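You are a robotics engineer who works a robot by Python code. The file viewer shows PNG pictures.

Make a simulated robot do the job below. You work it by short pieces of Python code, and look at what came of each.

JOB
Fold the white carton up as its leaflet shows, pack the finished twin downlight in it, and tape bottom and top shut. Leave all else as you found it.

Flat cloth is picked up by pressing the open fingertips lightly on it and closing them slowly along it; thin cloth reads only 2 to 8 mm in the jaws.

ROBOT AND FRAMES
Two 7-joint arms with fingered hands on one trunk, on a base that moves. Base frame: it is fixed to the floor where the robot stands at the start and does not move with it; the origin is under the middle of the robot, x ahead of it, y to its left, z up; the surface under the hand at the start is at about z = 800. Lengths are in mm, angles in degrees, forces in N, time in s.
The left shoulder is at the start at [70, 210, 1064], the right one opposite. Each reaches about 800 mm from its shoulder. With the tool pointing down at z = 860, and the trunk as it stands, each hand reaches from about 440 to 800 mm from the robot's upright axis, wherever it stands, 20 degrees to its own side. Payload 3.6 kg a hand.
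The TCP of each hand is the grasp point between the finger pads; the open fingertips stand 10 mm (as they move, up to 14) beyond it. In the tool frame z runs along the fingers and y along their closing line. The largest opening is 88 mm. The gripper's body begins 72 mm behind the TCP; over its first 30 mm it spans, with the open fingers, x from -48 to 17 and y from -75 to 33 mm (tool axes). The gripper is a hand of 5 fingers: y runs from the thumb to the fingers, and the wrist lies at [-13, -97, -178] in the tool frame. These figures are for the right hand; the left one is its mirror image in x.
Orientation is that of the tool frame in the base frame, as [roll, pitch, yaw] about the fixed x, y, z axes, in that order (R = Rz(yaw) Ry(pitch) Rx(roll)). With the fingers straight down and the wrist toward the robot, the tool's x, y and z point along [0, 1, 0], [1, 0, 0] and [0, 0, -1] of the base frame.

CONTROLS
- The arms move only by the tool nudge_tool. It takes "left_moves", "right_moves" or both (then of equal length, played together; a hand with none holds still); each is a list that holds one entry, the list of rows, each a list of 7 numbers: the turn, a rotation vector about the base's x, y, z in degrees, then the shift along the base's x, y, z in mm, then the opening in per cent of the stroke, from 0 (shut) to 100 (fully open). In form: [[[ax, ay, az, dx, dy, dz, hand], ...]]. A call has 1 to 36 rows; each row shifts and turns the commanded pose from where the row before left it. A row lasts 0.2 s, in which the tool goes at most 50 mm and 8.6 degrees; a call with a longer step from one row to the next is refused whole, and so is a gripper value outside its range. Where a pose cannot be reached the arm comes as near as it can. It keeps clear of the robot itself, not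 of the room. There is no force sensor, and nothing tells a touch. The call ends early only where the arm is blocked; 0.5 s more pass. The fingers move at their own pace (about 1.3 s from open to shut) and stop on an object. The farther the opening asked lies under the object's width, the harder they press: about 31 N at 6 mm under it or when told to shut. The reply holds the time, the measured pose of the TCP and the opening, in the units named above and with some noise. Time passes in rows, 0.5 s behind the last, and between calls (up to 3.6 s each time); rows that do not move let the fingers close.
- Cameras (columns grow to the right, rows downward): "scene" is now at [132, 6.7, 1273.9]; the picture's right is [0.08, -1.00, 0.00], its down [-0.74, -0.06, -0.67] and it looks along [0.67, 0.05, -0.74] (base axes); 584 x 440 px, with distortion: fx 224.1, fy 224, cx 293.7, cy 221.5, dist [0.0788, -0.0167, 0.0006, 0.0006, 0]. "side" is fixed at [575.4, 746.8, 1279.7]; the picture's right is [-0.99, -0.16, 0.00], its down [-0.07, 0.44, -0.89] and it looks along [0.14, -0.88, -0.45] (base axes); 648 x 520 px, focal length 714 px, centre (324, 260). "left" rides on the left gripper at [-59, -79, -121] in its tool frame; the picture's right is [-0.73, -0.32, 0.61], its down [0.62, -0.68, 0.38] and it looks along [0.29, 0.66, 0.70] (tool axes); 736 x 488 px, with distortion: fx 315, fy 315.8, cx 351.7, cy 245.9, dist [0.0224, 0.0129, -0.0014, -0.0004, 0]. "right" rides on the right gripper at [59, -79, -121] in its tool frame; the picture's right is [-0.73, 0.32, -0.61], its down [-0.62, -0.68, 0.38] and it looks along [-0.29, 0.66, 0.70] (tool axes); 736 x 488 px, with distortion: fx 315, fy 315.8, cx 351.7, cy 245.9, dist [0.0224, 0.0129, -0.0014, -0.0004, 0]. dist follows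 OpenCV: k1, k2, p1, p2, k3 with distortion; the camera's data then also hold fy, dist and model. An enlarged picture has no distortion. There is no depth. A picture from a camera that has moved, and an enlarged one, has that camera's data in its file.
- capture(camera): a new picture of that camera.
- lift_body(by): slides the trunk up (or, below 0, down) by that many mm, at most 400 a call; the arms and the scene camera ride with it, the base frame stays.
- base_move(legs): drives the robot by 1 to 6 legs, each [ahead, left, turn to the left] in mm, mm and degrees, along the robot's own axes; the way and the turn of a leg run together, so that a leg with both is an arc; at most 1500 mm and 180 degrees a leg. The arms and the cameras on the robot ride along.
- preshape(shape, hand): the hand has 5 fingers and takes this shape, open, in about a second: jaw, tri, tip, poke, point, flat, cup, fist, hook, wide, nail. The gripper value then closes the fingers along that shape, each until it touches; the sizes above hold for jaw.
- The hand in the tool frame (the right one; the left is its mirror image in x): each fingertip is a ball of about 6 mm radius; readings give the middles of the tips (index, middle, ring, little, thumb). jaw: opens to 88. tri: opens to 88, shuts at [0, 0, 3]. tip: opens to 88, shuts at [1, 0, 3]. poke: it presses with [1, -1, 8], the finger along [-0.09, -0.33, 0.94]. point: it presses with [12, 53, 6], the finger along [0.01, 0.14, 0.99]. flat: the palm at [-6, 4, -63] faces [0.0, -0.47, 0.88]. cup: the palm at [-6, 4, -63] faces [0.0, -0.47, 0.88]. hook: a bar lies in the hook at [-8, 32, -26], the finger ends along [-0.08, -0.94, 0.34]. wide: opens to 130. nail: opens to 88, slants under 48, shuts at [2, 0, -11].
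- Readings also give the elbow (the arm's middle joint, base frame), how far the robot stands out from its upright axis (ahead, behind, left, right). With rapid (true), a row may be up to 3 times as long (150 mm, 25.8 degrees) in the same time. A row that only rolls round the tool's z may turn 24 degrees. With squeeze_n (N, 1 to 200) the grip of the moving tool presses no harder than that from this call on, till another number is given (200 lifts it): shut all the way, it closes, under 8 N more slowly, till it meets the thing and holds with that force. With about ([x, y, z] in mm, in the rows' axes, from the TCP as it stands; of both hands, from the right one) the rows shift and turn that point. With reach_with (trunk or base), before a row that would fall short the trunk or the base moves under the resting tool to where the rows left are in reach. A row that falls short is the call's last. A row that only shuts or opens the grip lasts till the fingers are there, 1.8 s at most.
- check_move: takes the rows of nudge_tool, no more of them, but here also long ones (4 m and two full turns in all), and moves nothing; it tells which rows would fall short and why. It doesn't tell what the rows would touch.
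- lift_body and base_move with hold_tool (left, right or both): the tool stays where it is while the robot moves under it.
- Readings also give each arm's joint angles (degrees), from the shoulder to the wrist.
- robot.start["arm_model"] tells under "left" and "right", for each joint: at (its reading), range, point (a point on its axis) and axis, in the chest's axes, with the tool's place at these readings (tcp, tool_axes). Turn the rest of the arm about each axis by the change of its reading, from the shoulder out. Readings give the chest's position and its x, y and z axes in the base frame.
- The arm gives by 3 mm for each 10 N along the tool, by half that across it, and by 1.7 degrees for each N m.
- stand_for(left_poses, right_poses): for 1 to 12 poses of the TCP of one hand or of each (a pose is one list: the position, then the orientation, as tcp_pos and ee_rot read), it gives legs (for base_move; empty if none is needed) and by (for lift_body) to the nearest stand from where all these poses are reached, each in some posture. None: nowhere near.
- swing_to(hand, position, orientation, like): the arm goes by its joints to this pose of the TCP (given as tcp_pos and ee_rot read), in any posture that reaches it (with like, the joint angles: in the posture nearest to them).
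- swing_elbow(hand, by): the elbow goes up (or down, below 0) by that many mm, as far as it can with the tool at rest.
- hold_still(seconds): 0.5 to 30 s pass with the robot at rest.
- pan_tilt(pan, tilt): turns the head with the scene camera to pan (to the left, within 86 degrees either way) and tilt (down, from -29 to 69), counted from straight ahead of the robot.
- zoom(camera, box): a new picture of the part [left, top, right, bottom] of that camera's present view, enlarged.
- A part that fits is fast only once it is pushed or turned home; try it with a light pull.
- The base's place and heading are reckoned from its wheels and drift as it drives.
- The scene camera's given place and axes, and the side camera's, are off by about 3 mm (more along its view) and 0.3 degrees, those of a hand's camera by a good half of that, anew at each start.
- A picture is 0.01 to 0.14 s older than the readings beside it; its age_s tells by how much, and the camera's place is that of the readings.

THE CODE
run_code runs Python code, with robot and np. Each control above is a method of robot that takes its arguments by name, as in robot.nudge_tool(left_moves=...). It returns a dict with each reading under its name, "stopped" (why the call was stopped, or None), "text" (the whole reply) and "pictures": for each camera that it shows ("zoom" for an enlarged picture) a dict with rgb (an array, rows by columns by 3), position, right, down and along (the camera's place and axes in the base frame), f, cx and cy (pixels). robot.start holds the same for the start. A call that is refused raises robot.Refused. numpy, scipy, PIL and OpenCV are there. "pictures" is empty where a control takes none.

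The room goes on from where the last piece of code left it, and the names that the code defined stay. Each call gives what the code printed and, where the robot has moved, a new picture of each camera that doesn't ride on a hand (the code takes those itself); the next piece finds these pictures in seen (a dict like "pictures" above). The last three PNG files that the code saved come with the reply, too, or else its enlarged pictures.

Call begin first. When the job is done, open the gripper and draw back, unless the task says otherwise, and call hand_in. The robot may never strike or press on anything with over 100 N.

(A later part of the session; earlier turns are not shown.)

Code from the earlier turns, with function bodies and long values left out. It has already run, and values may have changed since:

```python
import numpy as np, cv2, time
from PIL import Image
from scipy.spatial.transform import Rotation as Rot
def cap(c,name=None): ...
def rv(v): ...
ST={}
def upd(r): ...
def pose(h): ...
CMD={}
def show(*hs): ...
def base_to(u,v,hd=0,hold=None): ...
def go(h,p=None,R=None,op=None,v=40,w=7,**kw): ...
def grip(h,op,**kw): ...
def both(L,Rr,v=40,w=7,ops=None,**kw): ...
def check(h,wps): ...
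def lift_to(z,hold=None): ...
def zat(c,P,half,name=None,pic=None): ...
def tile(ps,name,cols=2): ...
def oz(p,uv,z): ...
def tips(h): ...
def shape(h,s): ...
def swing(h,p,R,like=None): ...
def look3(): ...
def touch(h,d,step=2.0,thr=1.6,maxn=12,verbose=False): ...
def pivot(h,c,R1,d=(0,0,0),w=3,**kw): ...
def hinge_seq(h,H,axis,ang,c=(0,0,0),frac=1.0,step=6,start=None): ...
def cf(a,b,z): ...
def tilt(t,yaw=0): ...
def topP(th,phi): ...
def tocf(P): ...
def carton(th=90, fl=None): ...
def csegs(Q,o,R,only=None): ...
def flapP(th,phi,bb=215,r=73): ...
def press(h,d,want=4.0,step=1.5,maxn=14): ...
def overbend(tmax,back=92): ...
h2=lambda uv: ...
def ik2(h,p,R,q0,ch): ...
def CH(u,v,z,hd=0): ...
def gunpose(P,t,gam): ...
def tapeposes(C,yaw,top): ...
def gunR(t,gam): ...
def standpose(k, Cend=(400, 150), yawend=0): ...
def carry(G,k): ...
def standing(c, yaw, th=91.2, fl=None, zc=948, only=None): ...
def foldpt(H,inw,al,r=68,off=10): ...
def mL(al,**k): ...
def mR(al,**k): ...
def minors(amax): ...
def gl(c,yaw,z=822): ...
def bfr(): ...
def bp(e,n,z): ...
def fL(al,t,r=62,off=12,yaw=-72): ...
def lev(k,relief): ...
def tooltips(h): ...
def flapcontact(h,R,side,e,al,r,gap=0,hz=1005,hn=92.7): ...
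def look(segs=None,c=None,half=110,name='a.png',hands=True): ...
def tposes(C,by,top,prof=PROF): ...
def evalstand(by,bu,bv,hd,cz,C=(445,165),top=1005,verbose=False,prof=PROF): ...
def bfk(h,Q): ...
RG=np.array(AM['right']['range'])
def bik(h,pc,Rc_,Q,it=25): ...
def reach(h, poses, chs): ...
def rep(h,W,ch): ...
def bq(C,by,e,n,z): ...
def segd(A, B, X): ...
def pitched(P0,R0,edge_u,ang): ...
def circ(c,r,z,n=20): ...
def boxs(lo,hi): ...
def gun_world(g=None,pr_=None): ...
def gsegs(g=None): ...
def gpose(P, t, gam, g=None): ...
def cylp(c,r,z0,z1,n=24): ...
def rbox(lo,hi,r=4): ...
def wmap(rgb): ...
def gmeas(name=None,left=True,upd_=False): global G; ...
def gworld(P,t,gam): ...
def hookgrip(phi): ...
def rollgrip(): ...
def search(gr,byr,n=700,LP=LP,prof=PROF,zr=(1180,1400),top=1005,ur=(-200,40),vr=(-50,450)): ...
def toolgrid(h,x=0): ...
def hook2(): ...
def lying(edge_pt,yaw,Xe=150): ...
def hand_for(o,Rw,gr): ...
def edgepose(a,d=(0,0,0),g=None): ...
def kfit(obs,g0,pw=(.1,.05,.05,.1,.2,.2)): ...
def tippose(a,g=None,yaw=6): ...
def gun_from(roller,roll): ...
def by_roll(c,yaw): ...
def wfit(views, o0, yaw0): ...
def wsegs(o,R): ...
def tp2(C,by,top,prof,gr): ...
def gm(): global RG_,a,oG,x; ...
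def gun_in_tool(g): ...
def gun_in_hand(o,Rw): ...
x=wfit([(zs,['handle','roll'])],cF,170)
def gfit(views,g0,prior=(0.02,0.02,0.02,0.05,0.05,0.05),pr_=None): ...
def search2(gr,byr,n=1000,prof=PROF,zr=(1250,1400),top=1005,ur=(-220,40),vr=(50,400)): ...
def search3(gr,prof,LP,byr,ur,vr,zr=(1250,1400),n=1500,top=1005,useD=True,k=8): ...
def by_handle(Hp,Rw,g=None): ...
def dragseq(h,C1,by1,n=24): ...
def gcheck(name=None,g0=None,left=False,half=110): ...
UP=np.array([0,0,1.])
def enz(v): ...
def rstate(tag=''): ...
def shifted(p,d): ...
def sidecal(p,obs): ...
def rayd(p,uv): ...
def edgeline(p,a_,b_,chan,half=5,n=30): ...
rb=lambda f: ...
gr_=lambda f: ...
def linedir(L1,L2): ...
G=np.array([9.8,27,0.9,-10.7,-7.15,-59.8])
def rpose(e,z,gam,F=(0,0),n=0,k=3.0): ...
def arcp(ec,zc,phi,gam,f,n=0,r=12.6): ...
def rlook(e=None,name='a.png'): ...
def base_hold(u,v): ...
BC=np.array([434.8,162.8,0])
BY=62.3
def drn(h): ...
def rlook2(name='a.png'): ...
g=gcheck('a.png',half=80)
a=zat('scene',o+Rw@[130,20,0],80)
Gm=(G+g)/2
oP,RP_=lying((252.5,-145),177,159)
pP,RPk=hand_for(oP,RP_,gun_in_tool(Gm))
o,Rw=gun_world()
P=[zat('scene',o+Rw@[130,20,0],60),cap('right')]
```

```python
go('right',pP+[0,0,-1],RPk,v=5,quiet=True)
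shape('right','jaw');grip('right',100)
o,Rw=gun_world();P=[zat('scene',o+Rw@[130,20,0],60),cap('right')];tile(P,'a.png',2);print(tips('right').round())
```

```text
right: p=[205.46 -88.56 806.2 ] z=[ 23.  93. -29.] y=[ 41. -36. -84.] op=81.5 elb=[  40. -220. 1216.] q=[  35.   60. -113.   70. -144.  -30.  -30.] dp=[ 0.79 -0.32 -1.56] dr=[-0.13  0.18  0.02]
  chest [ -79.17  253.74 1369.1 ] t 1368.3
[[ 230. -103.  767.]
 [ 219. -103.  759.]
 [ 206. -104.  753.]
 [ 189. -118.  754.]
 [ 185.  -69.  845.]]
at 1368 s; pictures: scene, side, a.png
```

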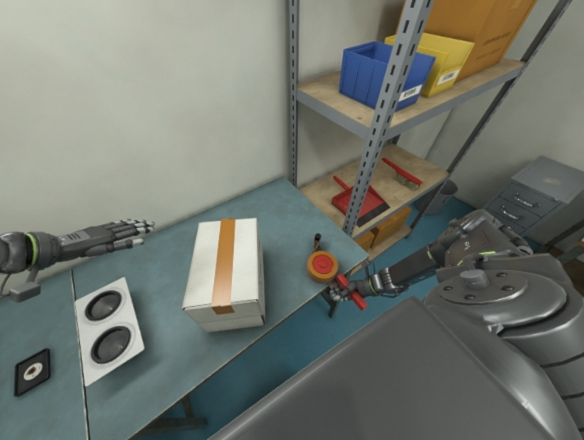

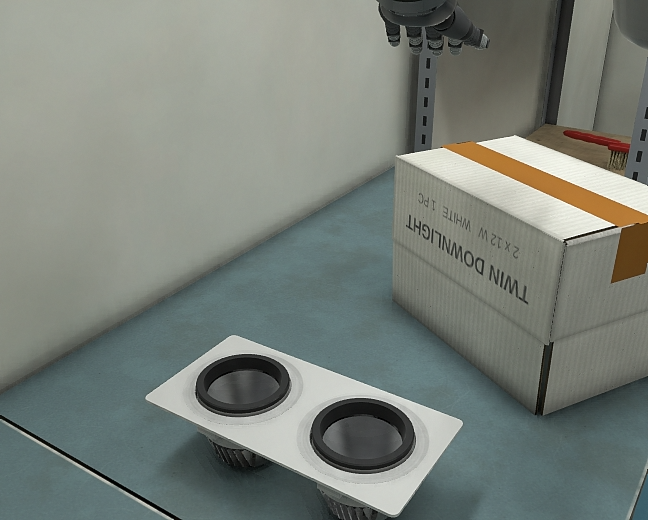

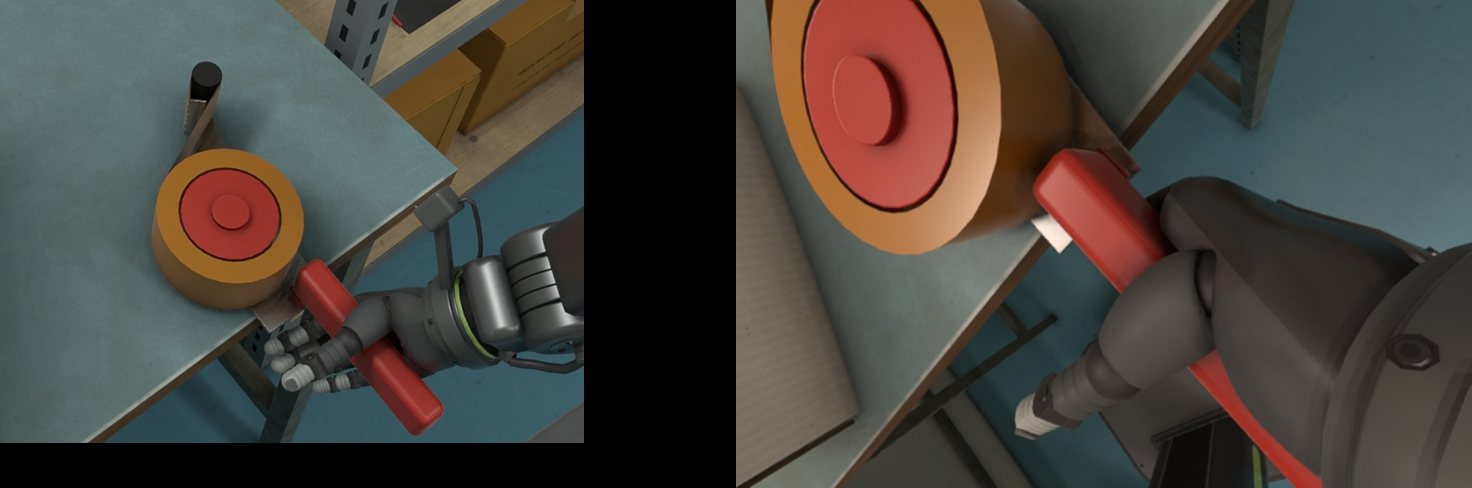

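```python
go('right',pP-RPk[:,2]*30+[-3,0,-3],v=5,quiet=True)
go('right',pP-RPk[:,2]*125+[-8,0,-6],v=12)
go('right',CMD['right'][0]+[0,0,120],v=25)
a=zat('scene',np.array([290,-140,830]),60);tile([a,cap('right')],'a.png',2)
x=wfit([(a,['handle','roll','roller'])],(306,-112),177);print(x);GUNPARK=x
```

```text
right: p=[ 170.75 -204.04  838.8 ] z=[ 23.  93. -28.] y=[ 41. -36. -84.] op=83.1 elb=[  26. -237. 1234.] q=[  35.   65. -119.   54. -150.  -50.  -21.] dp=[2.85 0.57 0.67] dr=[0.04 0.06 0.11]
  chest [ -79.42  253.08 1369.1 ] t 1372.4
STOP/NOTE: None [] {'right hand out of reach, approached as far as the arm can': 'row 5 (row 5: joint 3, 5 at its end (1 is at the shoulder); short by 22.0 mm and 0.0 degrees)'}
right: p=[ 170.32 -203.57  936.8 ] z=[ 23.  93. -28.] y=[ 41. -36. -84.] op=83.1 elb=[ -17. -269. 1333.] q=[  73.   85. -144.   81. -165.  -41.  -12.] dp=[  2.42   1.03 -21.33] dr=[-0.05  0.07  0.06]
  chest [ -79.42  253.08 1369.1 ] t 1374.0
Traceback (most recent call last):
  File "code219", line 3, in <module>
    go('right',CMD['right'][0]+[0,0,120],v=25)
    ~~^^^^^^^^^^^^^^^^^^^^^^^^^^^^^^^^^^^^^^^^
  File "code8", line 35, in go
    return play({h:mkseq(h,[(p,R)],v,w)},None if op is None else {h:op},**kw)
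  File "code25", line 17, in play
    sync(*seqs);raise RuntimeError('stopped or off course')
                ^^^^^^^^^^^^^^^^^^^^^^^^^^^^^^^^^^^^^^^^^^^
RuntimeError: stopped or off course
at 1374 s; pictures: scene, side
```

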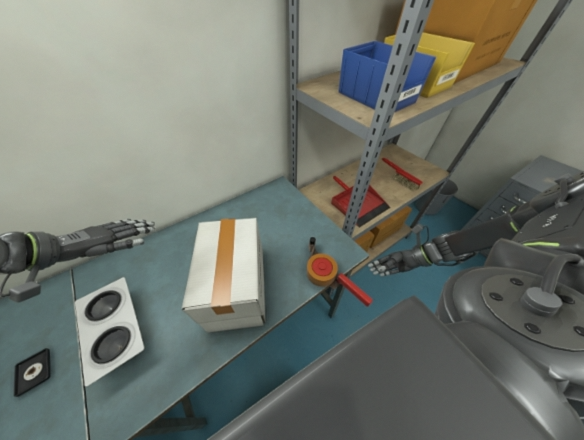

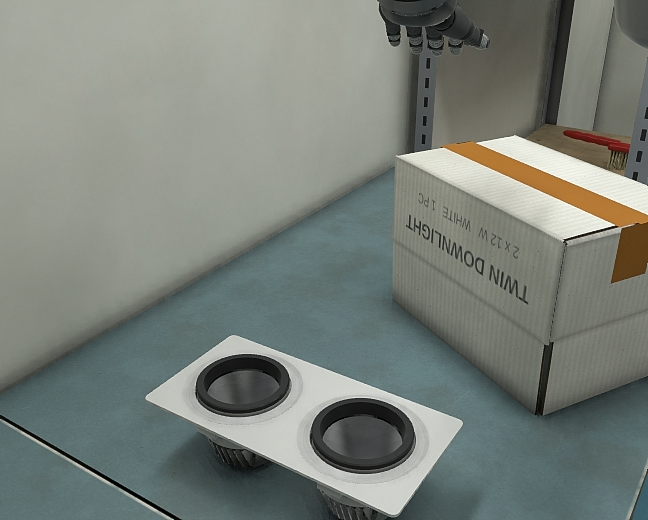

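```python
a=zat('scene',np.array([290,-140,830]),60)
x=wfit([(a,['handle','roll','roller'])],(306,-112),177);print(x);GUNPARK=x
def sqpose(h,C,by,zax,th,ph0=30,gap=0,tau=0):
    # hands flat against the long walls; th = turn so far (top away from the robot)
    Rz=rv([0,0,by]);E_,N_=Rz@[0,-1,0.],Rz@[1,0,0.];s=1 if h=='left' else -1
    a=np.radians(ph0+th);y=E_*np.cos(a)-UP*np.sin(a);z=-s*N_;R=np.stack([np.cross(y,z),y,z],1)@rv([tau,0,0])
    return np.array([C[0],C[1],zax])+s*N_*(94.3+9+gap),R
def zax1(th): a=np.radians(th);return 800.5+143.3*np.sin(a)+139.5*np.cos(a)
def zax2(th): a=np.radians(th);return 800.5+63*np.sin(a)+143.3*np.cos(a)
res=[]
cand=[(u,v,z,hd) for u in (-60,-10,30) for v in (240,300) for z in (1250,1320,1390) for hd in (-10,-20,-28)]
for ph0 in (10,30):
  out={}
  for h in ('left','right'):
    W=[sqpose(h,BC,BY,zax1(t)+(10 if 0<t<90 else 0),t,ph0) for t in (0,45,90)]+[sqpose(h,BC,BY,zax2(90),90,ph0)]
    M,Q,P=reach(h,W*len(cand),[CH(*c) for c in cand for _ in W]);out[h]=M.reshape(len(cand),-1)
  sc=np.minimum(out['left'].min(1),out['right'].min(1))
  for i in np.argsort(-sc)[:6]: print(ph0,cand[i],out['left'][i].round(),out['right'][i].round())
print({k:ST[k] for k in ST if 'stands' in k or 'out' in k})
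```

```text
[ 301.74 -104.99  187.46]
10 (30, 300, 1320, -28) [44. 36. 32. 30.] [45. 30. 45. 36.]
10 (-10, 300, 1250, -28) [46. 35. 27. 27.] [43. 28. 43. 37.]
10 (30, 240, 1320, -28) [36. 37. 28. 27.] [39. 26. 40. 33.]
10 (30, 300, 1320, -20) [44. 41. 28. 27.] [47. 25. 45. 46.]
10 (-10, 300, 1320, -28) [39. 44. 27. 24.] [39. 37. 38. 30.]
10 (30, 300, 1390, -28) [34. 44. 31. 24.] [35. 42. 38. 26.]
30 (30, 300, 1250, -28) [37. 30. 19. 19.] [31. 25. 31. 30.]
30 (30, 300, 1320, -28) [43. 39. 20. 16.] [45. 33. 30. 27.]
30 (30, 300, 1250, -20) [41. 36. 16. 15.] [27. 19. 35. 35.]
30 (30, 240, 1250, -28) [31. 31. 14. 16.] [28. 20. 39. 36.]
30 (30, 240, 1320, -28) [39. 39. 16. 13.] [42. 28. 36. 29.]
30 (30, 240, 1250, -20) [39. 36. 12. 12.] [23. 14. 37. 43.]
{'stands out': [616.0, 267.0, 511.0, 629.0], "left joints allow a turn about the tool's z of": [70.0, -180.0], "right joints allow a turn about the tool's z of": [0.0, -60.0], 'right hand out of reach, approached as far as the arm can': 'row 5 (row 5: joint 3, 5 at its end (1 is at the shoulder); short by 22.0 mm and 0.0 degrees)', 'left hand out of reach, approached as far as the arm can': 'row 1'}
at 1374 s; pictures: 1615_zoom.png
```

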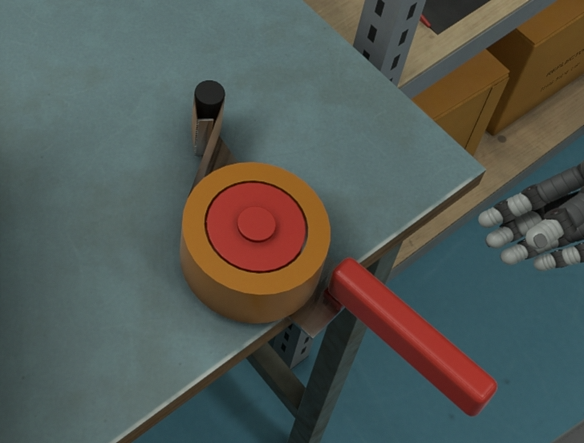

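```python
shape('left','jaw')
base_to(-170,280,-22)
robot.pan_tilt(pan=10,tilt=69);a=cap('scene');b=cap('right');c=cap('left')
tile([a,b,c],'a.png',2);show('left','right');print(ST['stands out'])
CHT=CH(15,290,1310,-22)
for h in ('left','right'):
    rep(h,[sqpose(h,BC,BY,1100,0,20,60)]+[sqpose(h,BC,BY,zax1(t)+(10 if 0<t<90 else 0),t,20) for t in (0,45,90)]+[sqpose(h,BC,BY,zax2(90),90,20)],CHT)
```

```text
base [-170.21  277.74    0.  ] -20.900000000000002 None
left: p=[ 392.14  226.67 1124.9 ] z=[  1. -14. -99.] y=[  6. -99.  14.] op=85.9 elb=[ 236.  594. 1294.] q=[ 66.  53. -72.  96.  98. -50. -33.] dp=[0. 0. 0.] dr=[0. 0. 0.]
right: p=[ -56.04 -232.94  938.1 ] z=[ 48.  83. -28.] y=[ 30. -46. -84.] op=83.1 elb=[-251. -240. 1333.] q=[  73.   85. -144.   81. -165.  -41.  -12.] dp=[0. 0. 0.] dr=[0. 0. 0.]
  chest [-167.21  275.46 1368.9 ] t 1377.1
[600.0, 267.0, 511.0, 628.0]
[ 511.  307. 1100.] 24 [  3.  64. -20. 107. 140. -36.  21.] wr [ 509.  509. 1121.] el [ 291.  698. 1170.]
[483. 254. 940.] 45 [  48.   56. -100.   86.   34.   36.  127.] wr [481. 456. 961.] el [ 377.  627. 1175.]
[ 483.  254. 1010.] 43 [  50.   64.  -80.  101.  -49.   35. -112.] wr [ 519.  436. 1093.] el [ 370.  658. 1213.]
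[483. 254. 944.] 22 [  75.   45. -120.   75.  -21.   59.  -98.] wr [ 584.  402. 1039.] el [ 437.  562. 1235.]
[483. 254. 864.] 18 [  63.   35. -120.   55.  -15.   63. -109.] wr [584. 402. 959.] el [ 428.  517. 1178.]
[ 359.   18. 1100.] 16 [  25.   74.  -60.  128.  -75.   -6. -121.] wr [ 192.  -95. 1121.] el [ -55. -220. 1218.]
[387.  71. 940.] 44 [ 13.  47. -60. 100.  42.  10. 101.] wr [220. -42. 961.] el [ -19. -149. 1093.]
[ 387.   71. 1010.] 27 [ 13.  49. -40. 117.  73. -40. 116.] wr [ 258.  -62. 1093.] el [ -17. -161. 1106.]
[387.  71. 944.] 42 [  60.   49. -100.   93.  -43.   39.  -72.] wr [ 323.  -96. 1039.] el [  97. -199. 1195.]
[387.  71. 864.] 40 [  52.   40. -100.   76.  -36.   41.  -87.] wr [323. -96. 959.] el [ 114. -168. 1151.]
at 1379 s; pictures: scene, side, a.png
```

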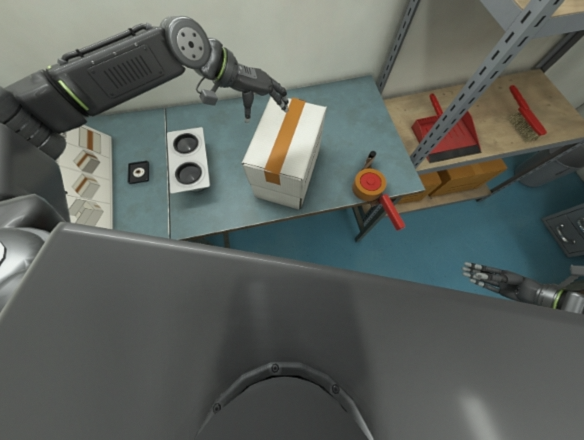

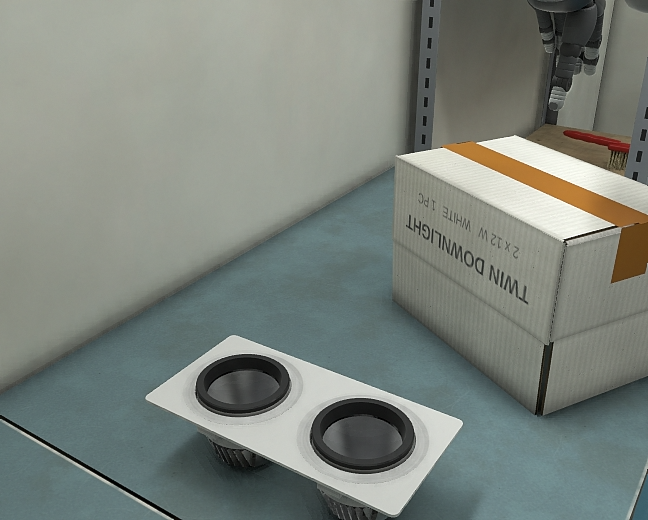

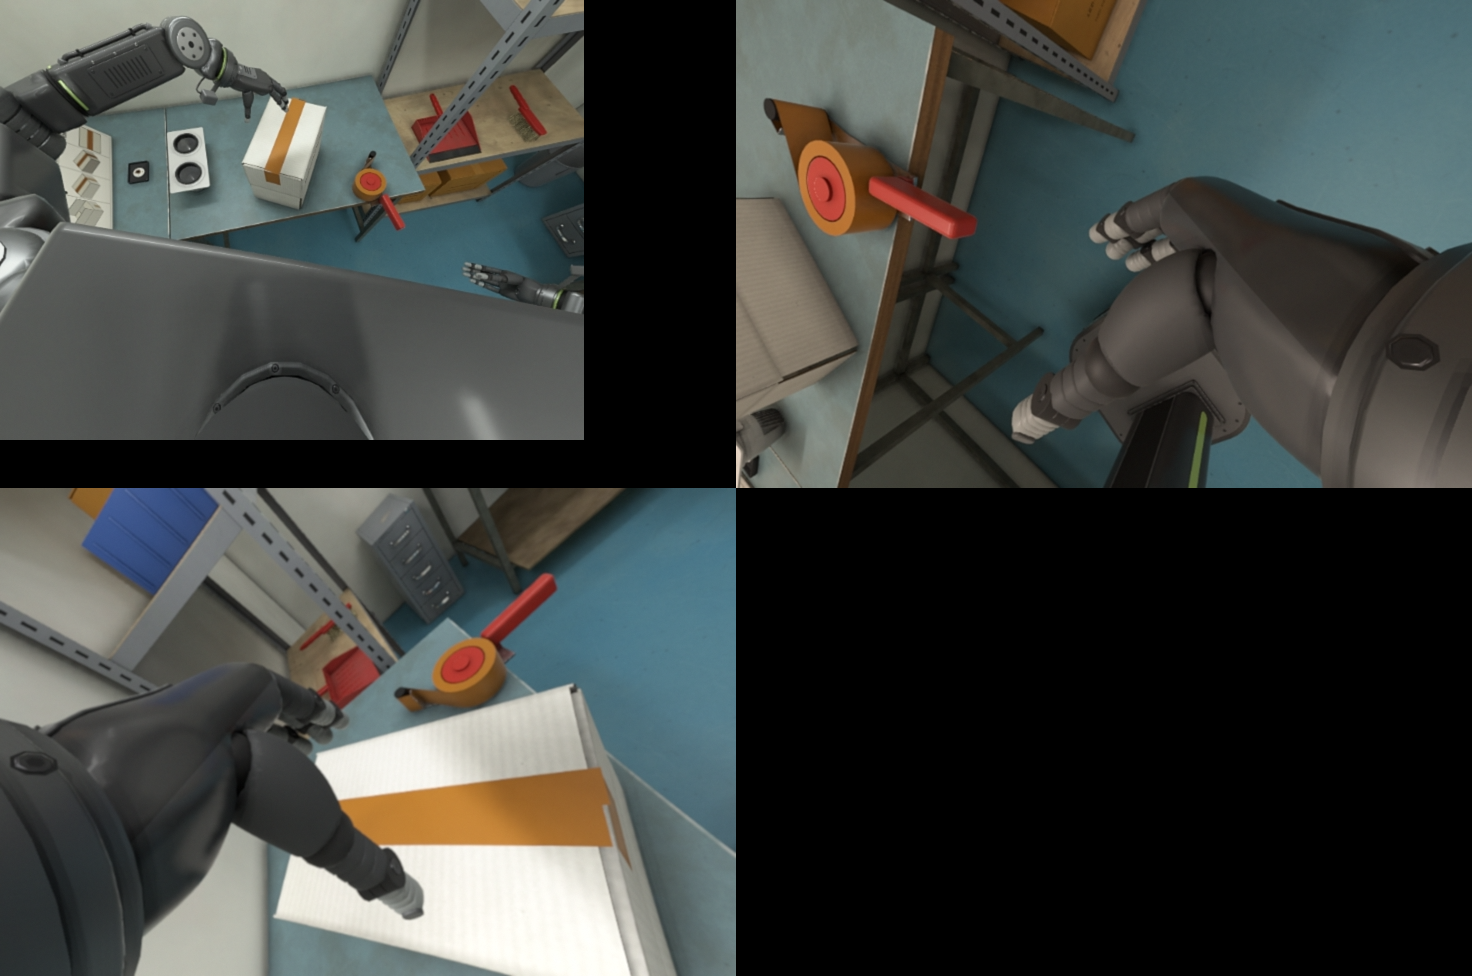

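```python
Q3F=np.arange(-135,16,15.)
def allsol(h,poses,ch):
    n=len(poses);m=len(Q3F)
    pc=np.array([ch[1].T@(p-ch[0]) for p,R in poses]);Rr=np.array([ch[1].T@R for p,R in poses])
    Q=np.zeros((n,m,7));Q[:,:,2]=Q3F;Q[:,:,0]=30;Q[:,:,1]=40;Q[:,:,3]=100;Q[:,:,5]=-30;Q[:,:,6]=90;Q[:,:,4]=-30
    Qa,Qb,e,P=bik(h,np.repeat(pc,m,0),np.repeat(Rr,m,0),Q.reshape(-1,7),35)
    Q=np.concatenate([Qa.reshape(n,m,7),Qb.reshape(n,m,7)],1);e=np.tile(e.reshape(n,m),(1,2));P=np.tile(P.reshape(n,m,7,3),(1,2,1,1))@ch[1].T+ch[0]
    x=np.minimum(Q-RG[:,0],RG[:,1]-Q);x[...,1]=np.minimum(x[...,1],Q[...,1]);x[...,3]=np.minimum(x[...,3],Q[...,3]-20)
    return np.where(e<3,x.min(2),-50),Q,P
def track(h,poses,ch,jump=45,q0=None,verbose=True,sign=None):
    M,Q,P=allsol(h,poses,ch);n=len(poses);V=M[0].copy();B=[]
    if q0 is not None: V=np.where(np.abs(Q[0]-q0).max(1)<70,V,-99)
    if sign is not None: V=np.where(np.sign(Q[0][:,4]+Q[0][:,6])==sign,V,-99)
    for k in range(1,n):
        D=np.abs(Q[k][:,None]-Q[k-1][None]).max(2);S=np.where(D<jump,V[None]-D*1e-3,-99);b=S.argmax(1);V=np.minimum(S.max(1),M[k]);B.append(b)
    i=V.argmax();sc=V[i];idx=[i]
    for b in B[::-1]: idx.append(b[idx[-1]])
    idx=idx[::-1];qs=np.array([Q[k,j] for k,j in enumerate(idx)]);ps=np.array([P[k,j] for k,j in enumerate(idx)])
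    if verbose:
        print(h,'margin',round(sc))
        for k in range(n): print('  ',poses[k][0].round(),round(M[k,idx[k]]),qs[k].round(),'wr',ps[k,5].round(),'el',ps[k,3].round())
    return sc,qs,ps
for h in ('left','right'):
  for sg in (1,-1):
    track(h,[sqpose(h,BC,BY,zax1(t)+(10 if 0<t<90 else 0),t,20) for t in (0,22,45,68,90)]+[sqpose(h,BC,BY,zax2(90),90,20)],CHT,sign=sg)
```

```text
left margin 13
   [483. 254. 940.] 32 [ -1.  32. -15.  86. 116. -48.  11.] wr [481. 456. 961.] el [ 238.  595. 1046.]
   [483. 254. 994.] 40 [ 17.  58. -45. 100. 124. -32.  44.] wr [ 494.  449. 1049.] el [ 317.  662. 1143.]
   [ 483.  254. 1010.] 36 [ 46.  64. -75. 101. 128. -37.  70.] wr [ 519.  436. 1093.] el [ 366.  659. 1205.]
   [483. 254. 996.] 30 [ 60.  59. -90.  93. 134. -49.  85.] wr [ 551.  419. 1092.] el [ 396.  631. 1220.]
   [483. 254. 944.] 17 [  66.   48. -105.   75.  147.  -62.   89.] wr [ 584.  402. 1039.] el [ 424.  575. 1212.]
   [483. 254. 864.] 13 [  57.   37. -105.   55.  151.  -65.   77.] wr [584. 402. 959.] el [ 416.  530. 1161.]
left margin 7
   [483. 254. 940.] 8 [  -3.   19.    0.   86.  -81.   61. -164.] wr [481. 456. 961.] el [ 210.  548. 1020.]
   [483. 254. 994.] 40 [   8.   51.  -30.  100.  -69.   41. -129.] wr [ 494.  449. 1049.] el [ 291.  651. 1111.]
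   [ 483.  254. 1010.] 33 [  24.   58.  -45.  101.  -69.   48. -101.] wr [ 519.  436. 1093.] el [ 335.  655. 1154.]
   [483. 254. 996.] 21 [ 39.  56. -60.  93. -63.  60. -86.] wr [ 551.  419. 1092.] el [ 368.  634. 1170.]
   [483. 254. 944.] 10 [ 48.  48. -75.  75. -53.  71. -81.] wr [ 584.  402. 1039.] el [ 395.  587. 1164.]
   [483. 254. 864.] 13 [ 50.  38. -90.  55. -41.  68. -97.] wr [584. 402. 959.] el [ 403.  538. 1143.]
right margin 27
   [387.  71. 940.] 44 [ 13.  47. -60. 100.  42.  10. 101.] wr [220. -42. 961.] el [ -19. -149. 1093.]
   [387.  71. 994.] 29 [  9.  50. -45. 115.  62. -19. 103.] wr [ 233.  -49. 1049.] el [ -34. -157. 1103.]
   [ 387.   71. 1010.] 27 [ 17.  52. -45. 117.  74. -36. 118.] wr [ 258.  -62. 1093.] el [ -13. -171. 1118.]
   [387.  71. 996.] 35 [ 32.  53. -60. 109.  95. -42. 124.] wr [ 290.  -79. 1092.] el [  25. -190. 1147.]
   [387.  71. 944.] 32 [ 42.  48. -75.  93. 118. -49. 119.] wr [ 323.  -96. 1039.] el [  67. -185. 1149.]
   [387.  71. 864.] 31 [ 37.  40. -75.  76. 121. -50. 105.] wr [323. -96. 959.] el [  80. -152. 1112.]
right margin 27
   [387.  71. 940.] 44 [  24.   50.  -75.  100. -112.  -17.  -98.] wr [220. -42. 961.] el [   5. -169. 1115.]
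   [387.  71. 994.] 29 [   9.   50.  -45.  115. -118.   19.  -77.] wr [ 233.  -49. 1049.] el [ -34. -157. 1103.]
   [ 387.   71. 1010.] 27 [  17.   52.  -45.  117. -106.   36.  -62.] wr [ 258.  -62. 1093.] el [ -13. -171. 1118.]
   [387.  71. 996.] 35 [ 32.  53. -60. 109. -85.  42. -56.] wr [ 290.  -79. 1092.] el [  25. -190. 1147.]
   [387.  71. 944.] 32 [ 42.  48. -75.  93. -62.  49. -61.] wr [ 323.  -96. 1039.] el [  67. -185. 1149.]
   [387.  71. 864.] 31 [ 37.  40. -75.  76. -59.  50. -75.] wr [323. -96. 959.] el [  80. -152. 1112.]
at 1379 s; pictures: none, as the robot has not moved
```

```python
robot.pan_tilt(pan=0,tilt=50)
off=np.array([-185,-12,0.])
p,R=sqpose('right',BC,BY,1020,0,15,70)
swing('right',p+off+[40,0,0],R,like=[24,55,-75,105,-112,-17,-98])
base_to(10,288,-22);show('left','right')
p,R=sqpose('left',BC,BY,1100,0,12,50);check('left',[(p,R)])
```

```text
right: p=[ 210.14   -2.37 1020.7 ] z=[46. 89.  0.] y=[ 85. -45. -26.] op=83.1 elb=[-170. -210. 1215.] q=[  33.   58.  -83.   99. -121.  -26.  -86.] dp=[0. 0. 0.] dr=[0. 0. 0.]
  chest [-166.15  276.27 1368.8 ] t 1382.5
base [  9.23 287.33   0.  ] -21.599999999999998 None
left: p=[ 569.68  234.64 1124.2 ] z=[  1. -14. -99.] y=[  5. -99.  14.] op=85.9 elb=[ 416.  602. 1295.] q=[ 66.  53. -72.  97.  98. -50. -33.] dp=[0. 0. 0.] dr=[0. 0. 0.]
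right: p=[ 384.29    8.25 1019.1 ] z=[47. 88. -0.] y=[ 85. -46. -26.] op=83.1 elb=[   6. -197. 1218.] q=[  33.   59.  -83.   99. -121.  -26.  -86.] dp=[0. 0. 0.] dr=[0. 0. 0.]
  chest [  12.89  288.21 1368.8 ] t 1385.0
left every row is in reach
left fingertips at the last pose, as now bent (base frame): [[613.0, 24.0, 1094.0], [611.0, 25.0, 1080.0], [612.0, 30.0, 1066.0], [622.0, 42.0, 1054.0], [553.0, 102.0, 1110.0]]
at 1385 s; pictures: scene, side
```

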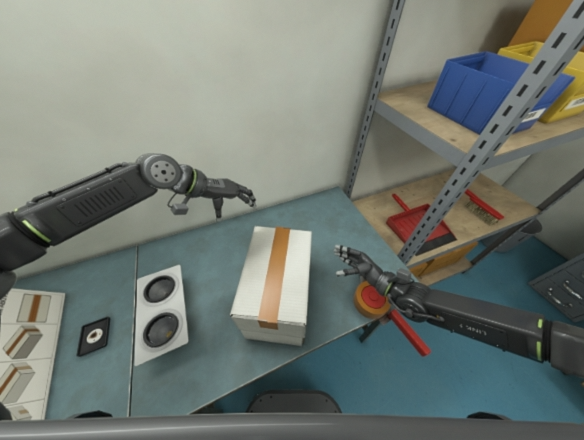

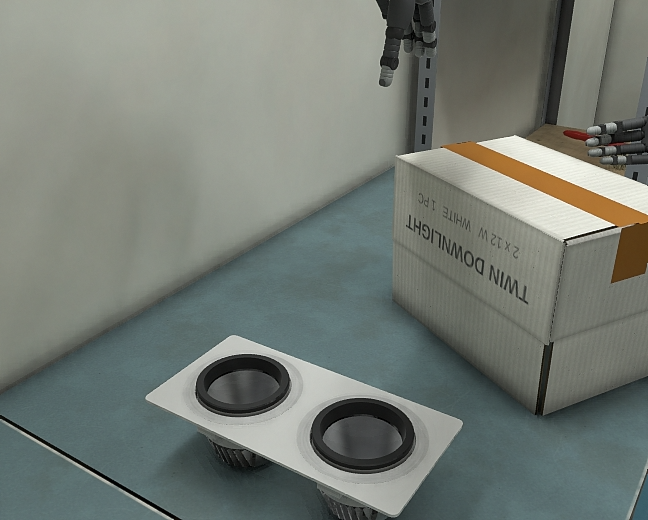

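```python
p,R=sqpose('left',BC,BY,1130,0,12,50)
go('left',p,R,v=25,w=6)
lift_to(1315);show('left','right')
a=zat('scene',bp(0,0,1003),95);Image.fromarray(a['rgb']).resize((1168,880),Image.LANCZOS).save('a.png')
```

```text
left: p=[ 504.2   298.62 1128.9 ] z=[-46. -89.   0.] y=[ 87. -45. -21.] op=85.9 elb=[ 290.  691. 1221.] q=[  8.  63. -31. 103. 155. -34.  -4.] dp=[-1.86  0.09 -1.1 ] dr=[0.04 0.21 0.31]
  chest [  12.08  290.26 1368.3 ] t 1390.0
left: p=[ 507.09  297.3  1075.8 ] z=[-46. -89.   0.] y=[ 87. -45. -21.] op=85.9 elb=[ 288.  690. 1167.] q=[  7.  62. -30. 102. 154. -34.  -3.] dp=[0. 0. 0.] dr=[0. 0. 0.]
right: p=[385.29   6.51 967.4 ] z=[47. 88. -0.] y=[ 85. -46. -26.] op=83.1 elb=[   3. -198. 1165.] q=[  33.   58.  -83.   98. -121.  -26.  -86.] dp=[0. 0. 0.] dr=[0. 0. 0.]
  chest [  12.17  290.3  1317.8 ] t 1391.2
at 1391 s; pictures: scene, side, a.png
```

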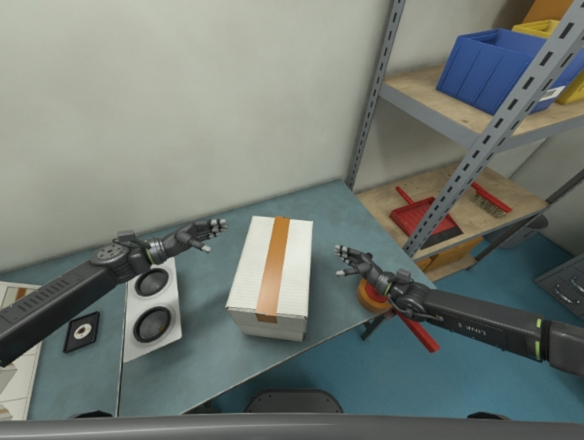

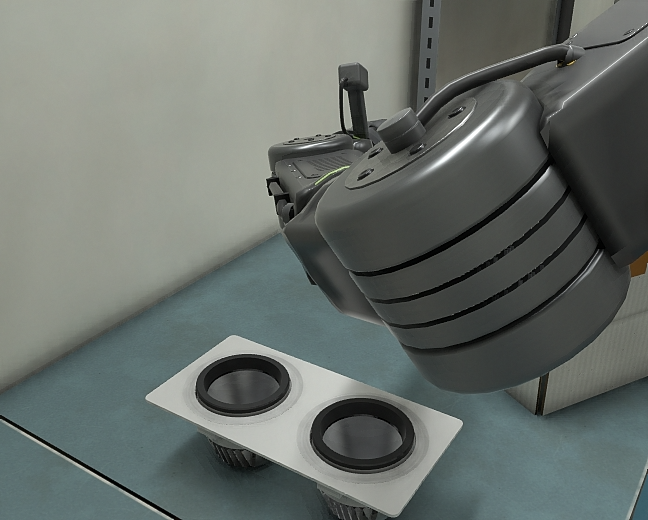

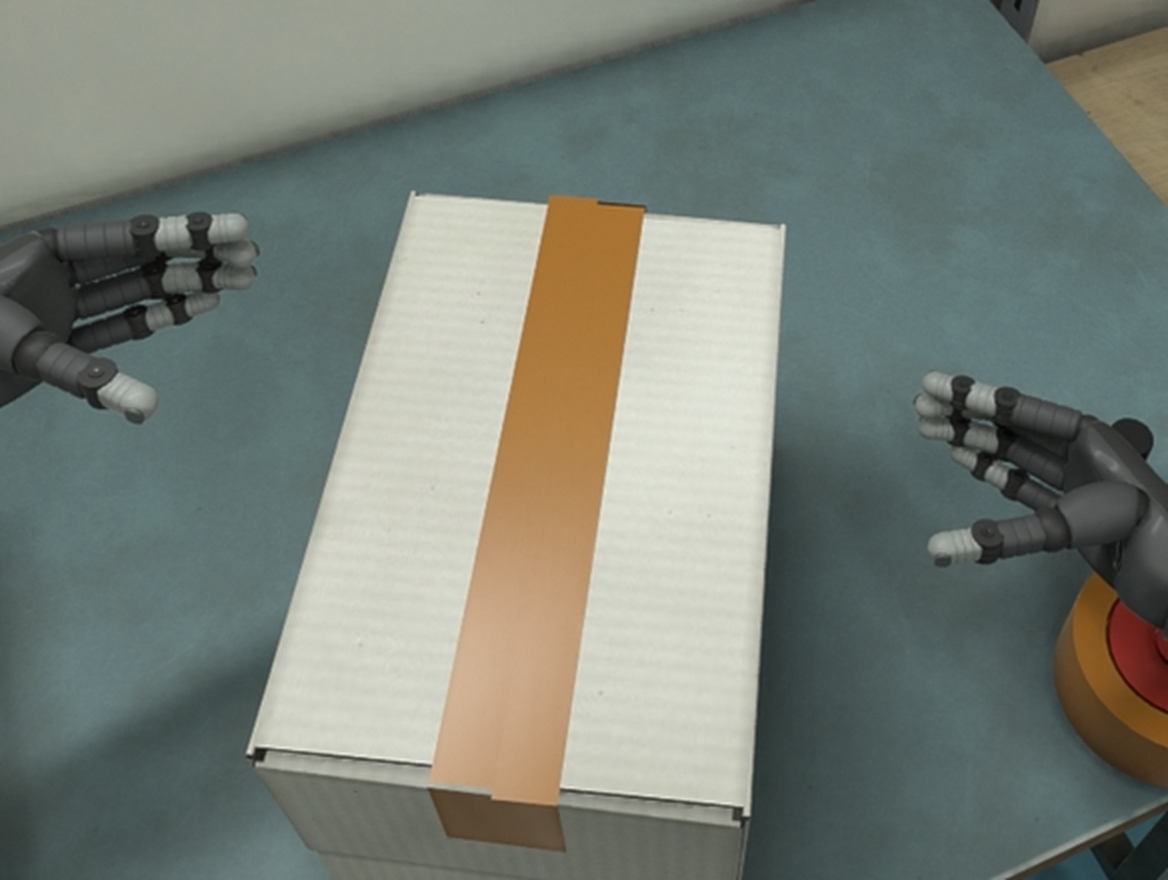

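```python
def boxfit(a,px,z,scale=2):
    # px: far-left, far-right, near-left, near-right
    Q=np.array([oz(a,(x/scale,y/scale),z) for x,y in px]);c=Q.mean(0);e=(Q[0]+Q[1]-Q[2]-Q[3])[:2]/2;n=(Q[0]+Q[2]-Q[1]-Q[3])[:2]/2
    by=np.degrees(np.arctan2(e[1],e[0]))+90;by2=np.degrees(np.arctan2(n[1],n[0]))
    print(Q.round(1),'centre',c.round(1),'len',np.linalg.norm(e).round(1),'wid',np.linalg.norm(n).round(1),'by',round(by,1),round(by2,1));return c,by,by2
c,by,by2=boxfit(a,[(412,192),(785,226),(247,755),(749,817)],1002.5)
BC=np.array([c[0],c[1],0]);BY=by;E,N=bfr()
ZA=938
def SQ(th,z,gap,C=None,by=None,gl=0,gr=0):
    C=BC if C is None else C;by=BY if by is None else by
    return sqpose('left',C,by,z,th,12,gap+gl),sqpose('right',C,by,z,th,15,gap+gr)
L,Rr=SQ(0,ZA+25,25);both(L,Rr,v=20,ops={'left':80,'right':80})
L,Rr=SQ(0,ZA,12);both(L,Rr,v=10)
print(np.array([enz(t-BC) for t in tips('left')]).round(1),np.array([enz(t-BC) for t in tips('right')]).round(1))
tile([zat('scene',bp(0,0,960),130),cap('side'),cap('left'),cap('right')],'a.png',2)
```

```text
[[ 606.6  192.1 1002.5]
 [ 518.6   28.6 1002.5]
 [ 358.4  320.4 1002.5]
 [ 270.1  156.4 1002.5]] centre [ 438.4  174.4 1002.5] len 279.4 wid 186.0 by 62.7 61.7
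left: p=[496.54 287.84 961.1 ] z=[-46. -89.   0.] y=[ 87. -45. -21.] op=70.7 elb=[ 260.  632. 1083.] q=[  3.  42. -24.  83. 140. -46.  -9.] dp=[-0.69 -0.58 -1.9 ] dr=[ 0.04  0.21 -0.22]
right: p=[378.92  62.41 963.4 ] z=[46. 89. -1.] y=[ 86. -44. -26.] op=71.0 elb=[  -5. -180. 1133.] q=[  25.   54.  -76.  104. -112.  -21. -101.] dp=[-0.72  2.06  0.4 ] dr=[-0.23  0.23  0.02]
  chest [  12.74  290.01 1315.2 ] t 1393.6
left: p=[491.56 277.71 936.2 ] z=[-46. -89.   0.] y=[ 87. -45. -21.] op=70.7 elb=[ 255.  617. 1068.] q=[  3.  38. -25.  79. 139. -47. -12.] dp=[ 0.28  0.85 -1.8 ] dr=[ 0.04  0.21 -0.22]
right: p=[382.92  72.76 937.8 ] z=[46. 89. -1.] y=[ 86. -44. -26.] op=71.0 elb=[  10. -169. 1118.] q=[  25.   50.  -78.   98. -115.  -23. -100.] dp=[-2.67  0.86 -0.2 ] dr=[-0.23  0.23  0.02]
  chest [  12.78  289.92 1315.3 ] t 1394.8
[[ 40.2 112.3 932. ]
 [ 38.3 112.6 918.8]
 [ 36.2 115.9 905.1]
 [ 31.7 128.1 892.2]
 [-41.1 113.4 945.5]] [[  38.2 -112.9  932. ]
 [  34.3 -113.2  918.8]
 [  32.  -115.4  904.5]
 [  29.1 -129.9  891.5]
 [ -43.4 -112.6  949.2]]
at 1395 s; pictures: scene, side, a.png
```

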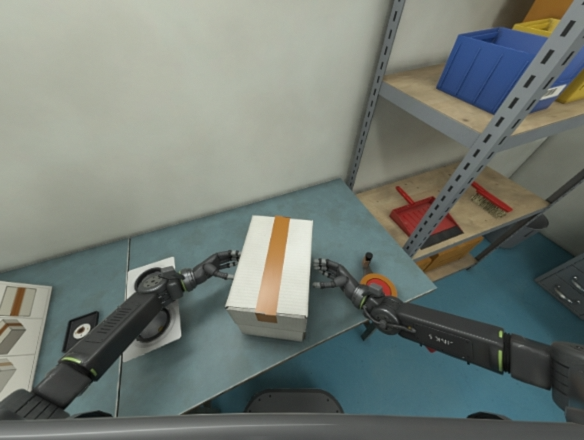

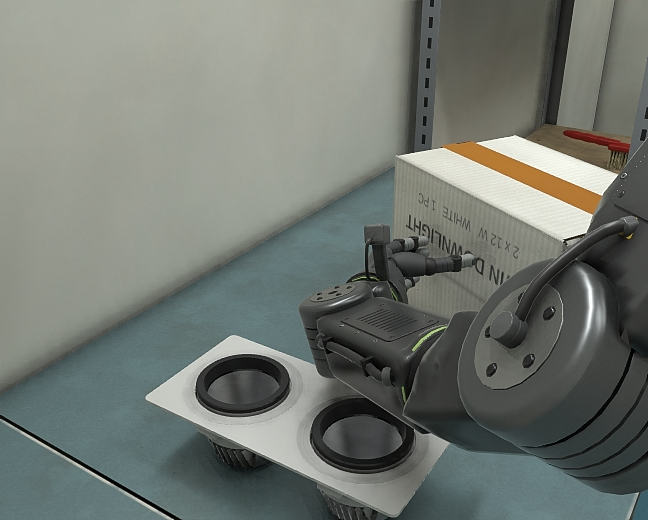

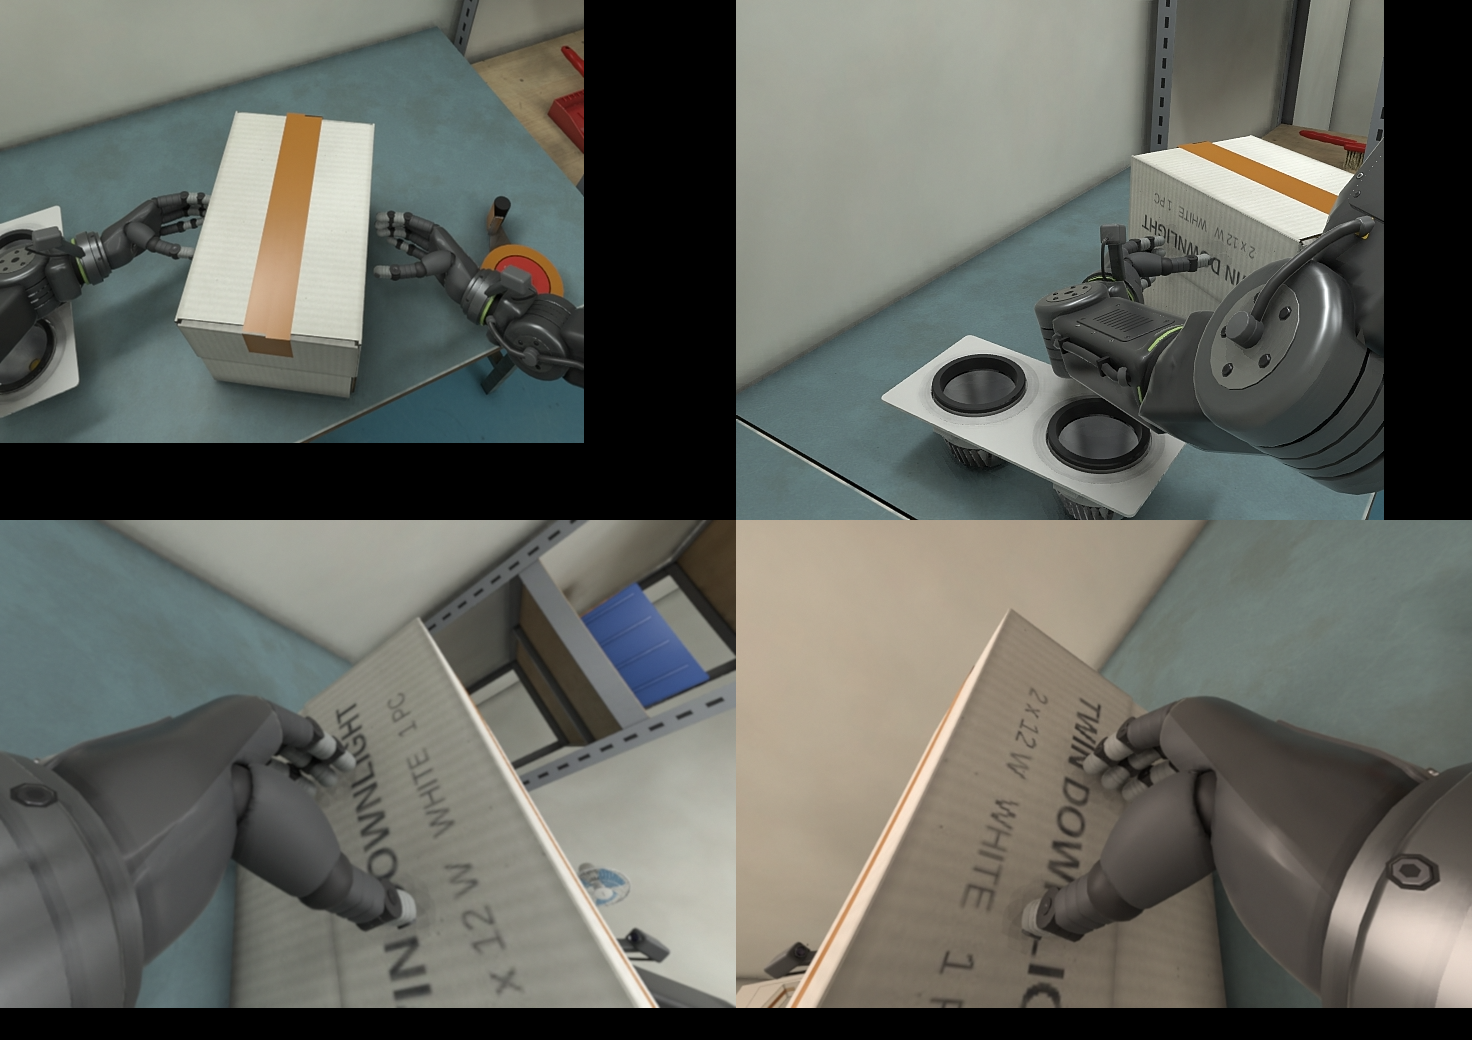

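```python
def sqstate(tag=''):
    out=[]
    for h in ('left','right'):
        p,R=pose(h);out.append((enz(p-CMD[h][0]).round(1),enz(Rot.from_matrix(R@CMD[h][1].T).as_rotvec(degrees=True)).round(1)))
    tl=np.array([enz(t-BC)[1] for t in tips('left')])[[0,1,2,4]];tr=np.array([enz(t-BC)[1] for t in tips('right')])[[0,1,2,4]]
    print(tag,'L',*out[0],'R',*out[1],'sep',round((pose('left')[0]-pose('right')[0])@N,1),'tips',tl.round(),tr.round())
for gp in (3,0,-3,-6):
    L,Rr=SQ(0,ZA,gp);both(L,Rr,v=3,quiet=True);sqstate(gp)
```

```text
3 L [-0.4 -0.7  0.6] [ 0.   0.1 -0.2] R [-1.8  0.6  0. ] [-0.3  0.1  0. ] sep 211.3 tips [102. 102. 105. 103.] [-103. -103. -105. -103.]
0 L [0.4 0.8 0.4] [ 0.   0.2 -0.1] R [-2.3 -0.1 -2.1] [-0.3  0.2  0. ] sep 207.5 tips [100. 101. 104. 101.] [-101. -101. -103. -100.]
-3 L [-1.8  2.5 -0.3] [ 0.1 -0.   0.2] R [-1.3 -2.5 -1.3] [-0.3  0.2 -0.2] sep 205.6 tips [ 99. 100. 103. 100.] [-100. -100. -103.  -99.]
-6 L [0.8 6.7 0.7] [ 0.6 -0.1  0.6] R [-1.8 -4.8 -1.1] [-0.6  0.2 -0.3] sep 206.1 tips [101. 102. 105. 101.] [ -99. -100. -102. -101.]
at 1398 s; pictures: scene, side
```

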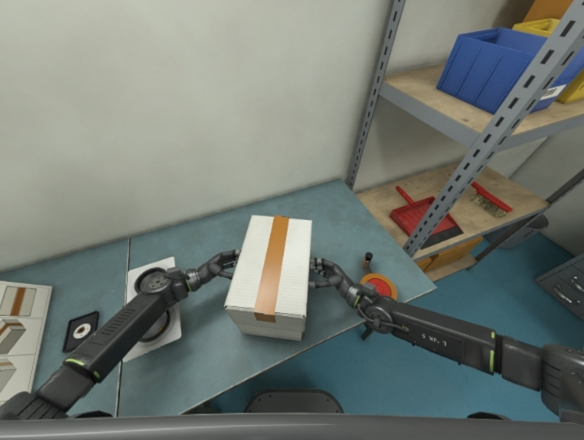

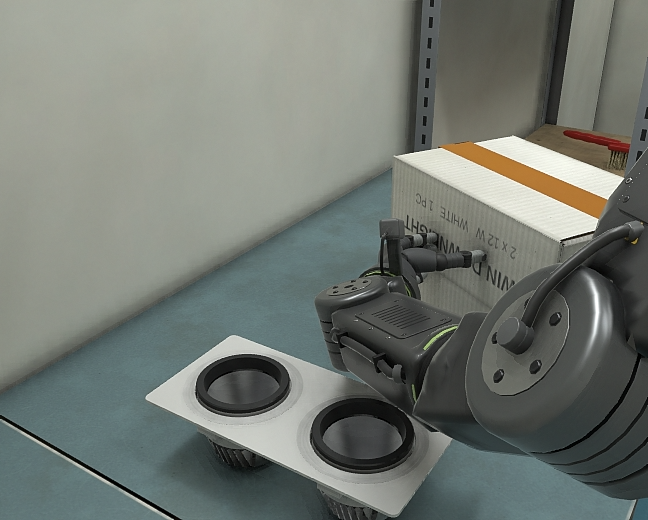

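```python
GP_=-4
def turnseq(ths,zf,extra,gp=None,C=None,by=None):
    S=[SQ(t,zf(t)+x,GP_ if gp is None else gp,C,by) for t,x in zip(ths,extra)];return {'left':[s[0] for s in S],'right':[s[1] for s in S]}
ths=[0,15,30,45,60,75,90];S=turnseq(ths,zax1,[22]*7)
for h in S: check(h,S[h])
both(*SQ(0,ZA,GP_),v=3,quiet=True)
both(*SQ(0,ZA+25,GP_),v=5,quiet=True);sqstate()
tile([zat('scene',bp(0,0,960),130),cap('side'),cap('left'),cap('right')],'a.png',2)
```

```text
left every row is in reach
left fingertips at the last pose, as now bent (base frame): [[543.0, 42.0, 924.0], [535.0, 54.0, 926.0], [529.0, 66.0, 929.0], [531.0, 83.0, 934.0], [551.0, 33.0, 1007.0]]
right every row is in reach
right fingertips at the last pose, as now bent (base frame): [[392.0, -75.0, 925.0], [384.0, -64.0, 928.0], [373.0, -55.0, 931.0], [355.0, -53.0, 933.0], [402.0, -89.0, 1007.0]]
 L [ 0.1  4.7 -1.8] [0.6 0.1 0.7] R [-1.1 -3.5 -2.1] [-0.4 -0.1 -0.5] sep 206.7 tips [101. 101. 105. 100.] [-100. -100. -103. -100.]
at 1400 s; pictures: scene, side, a.png
```

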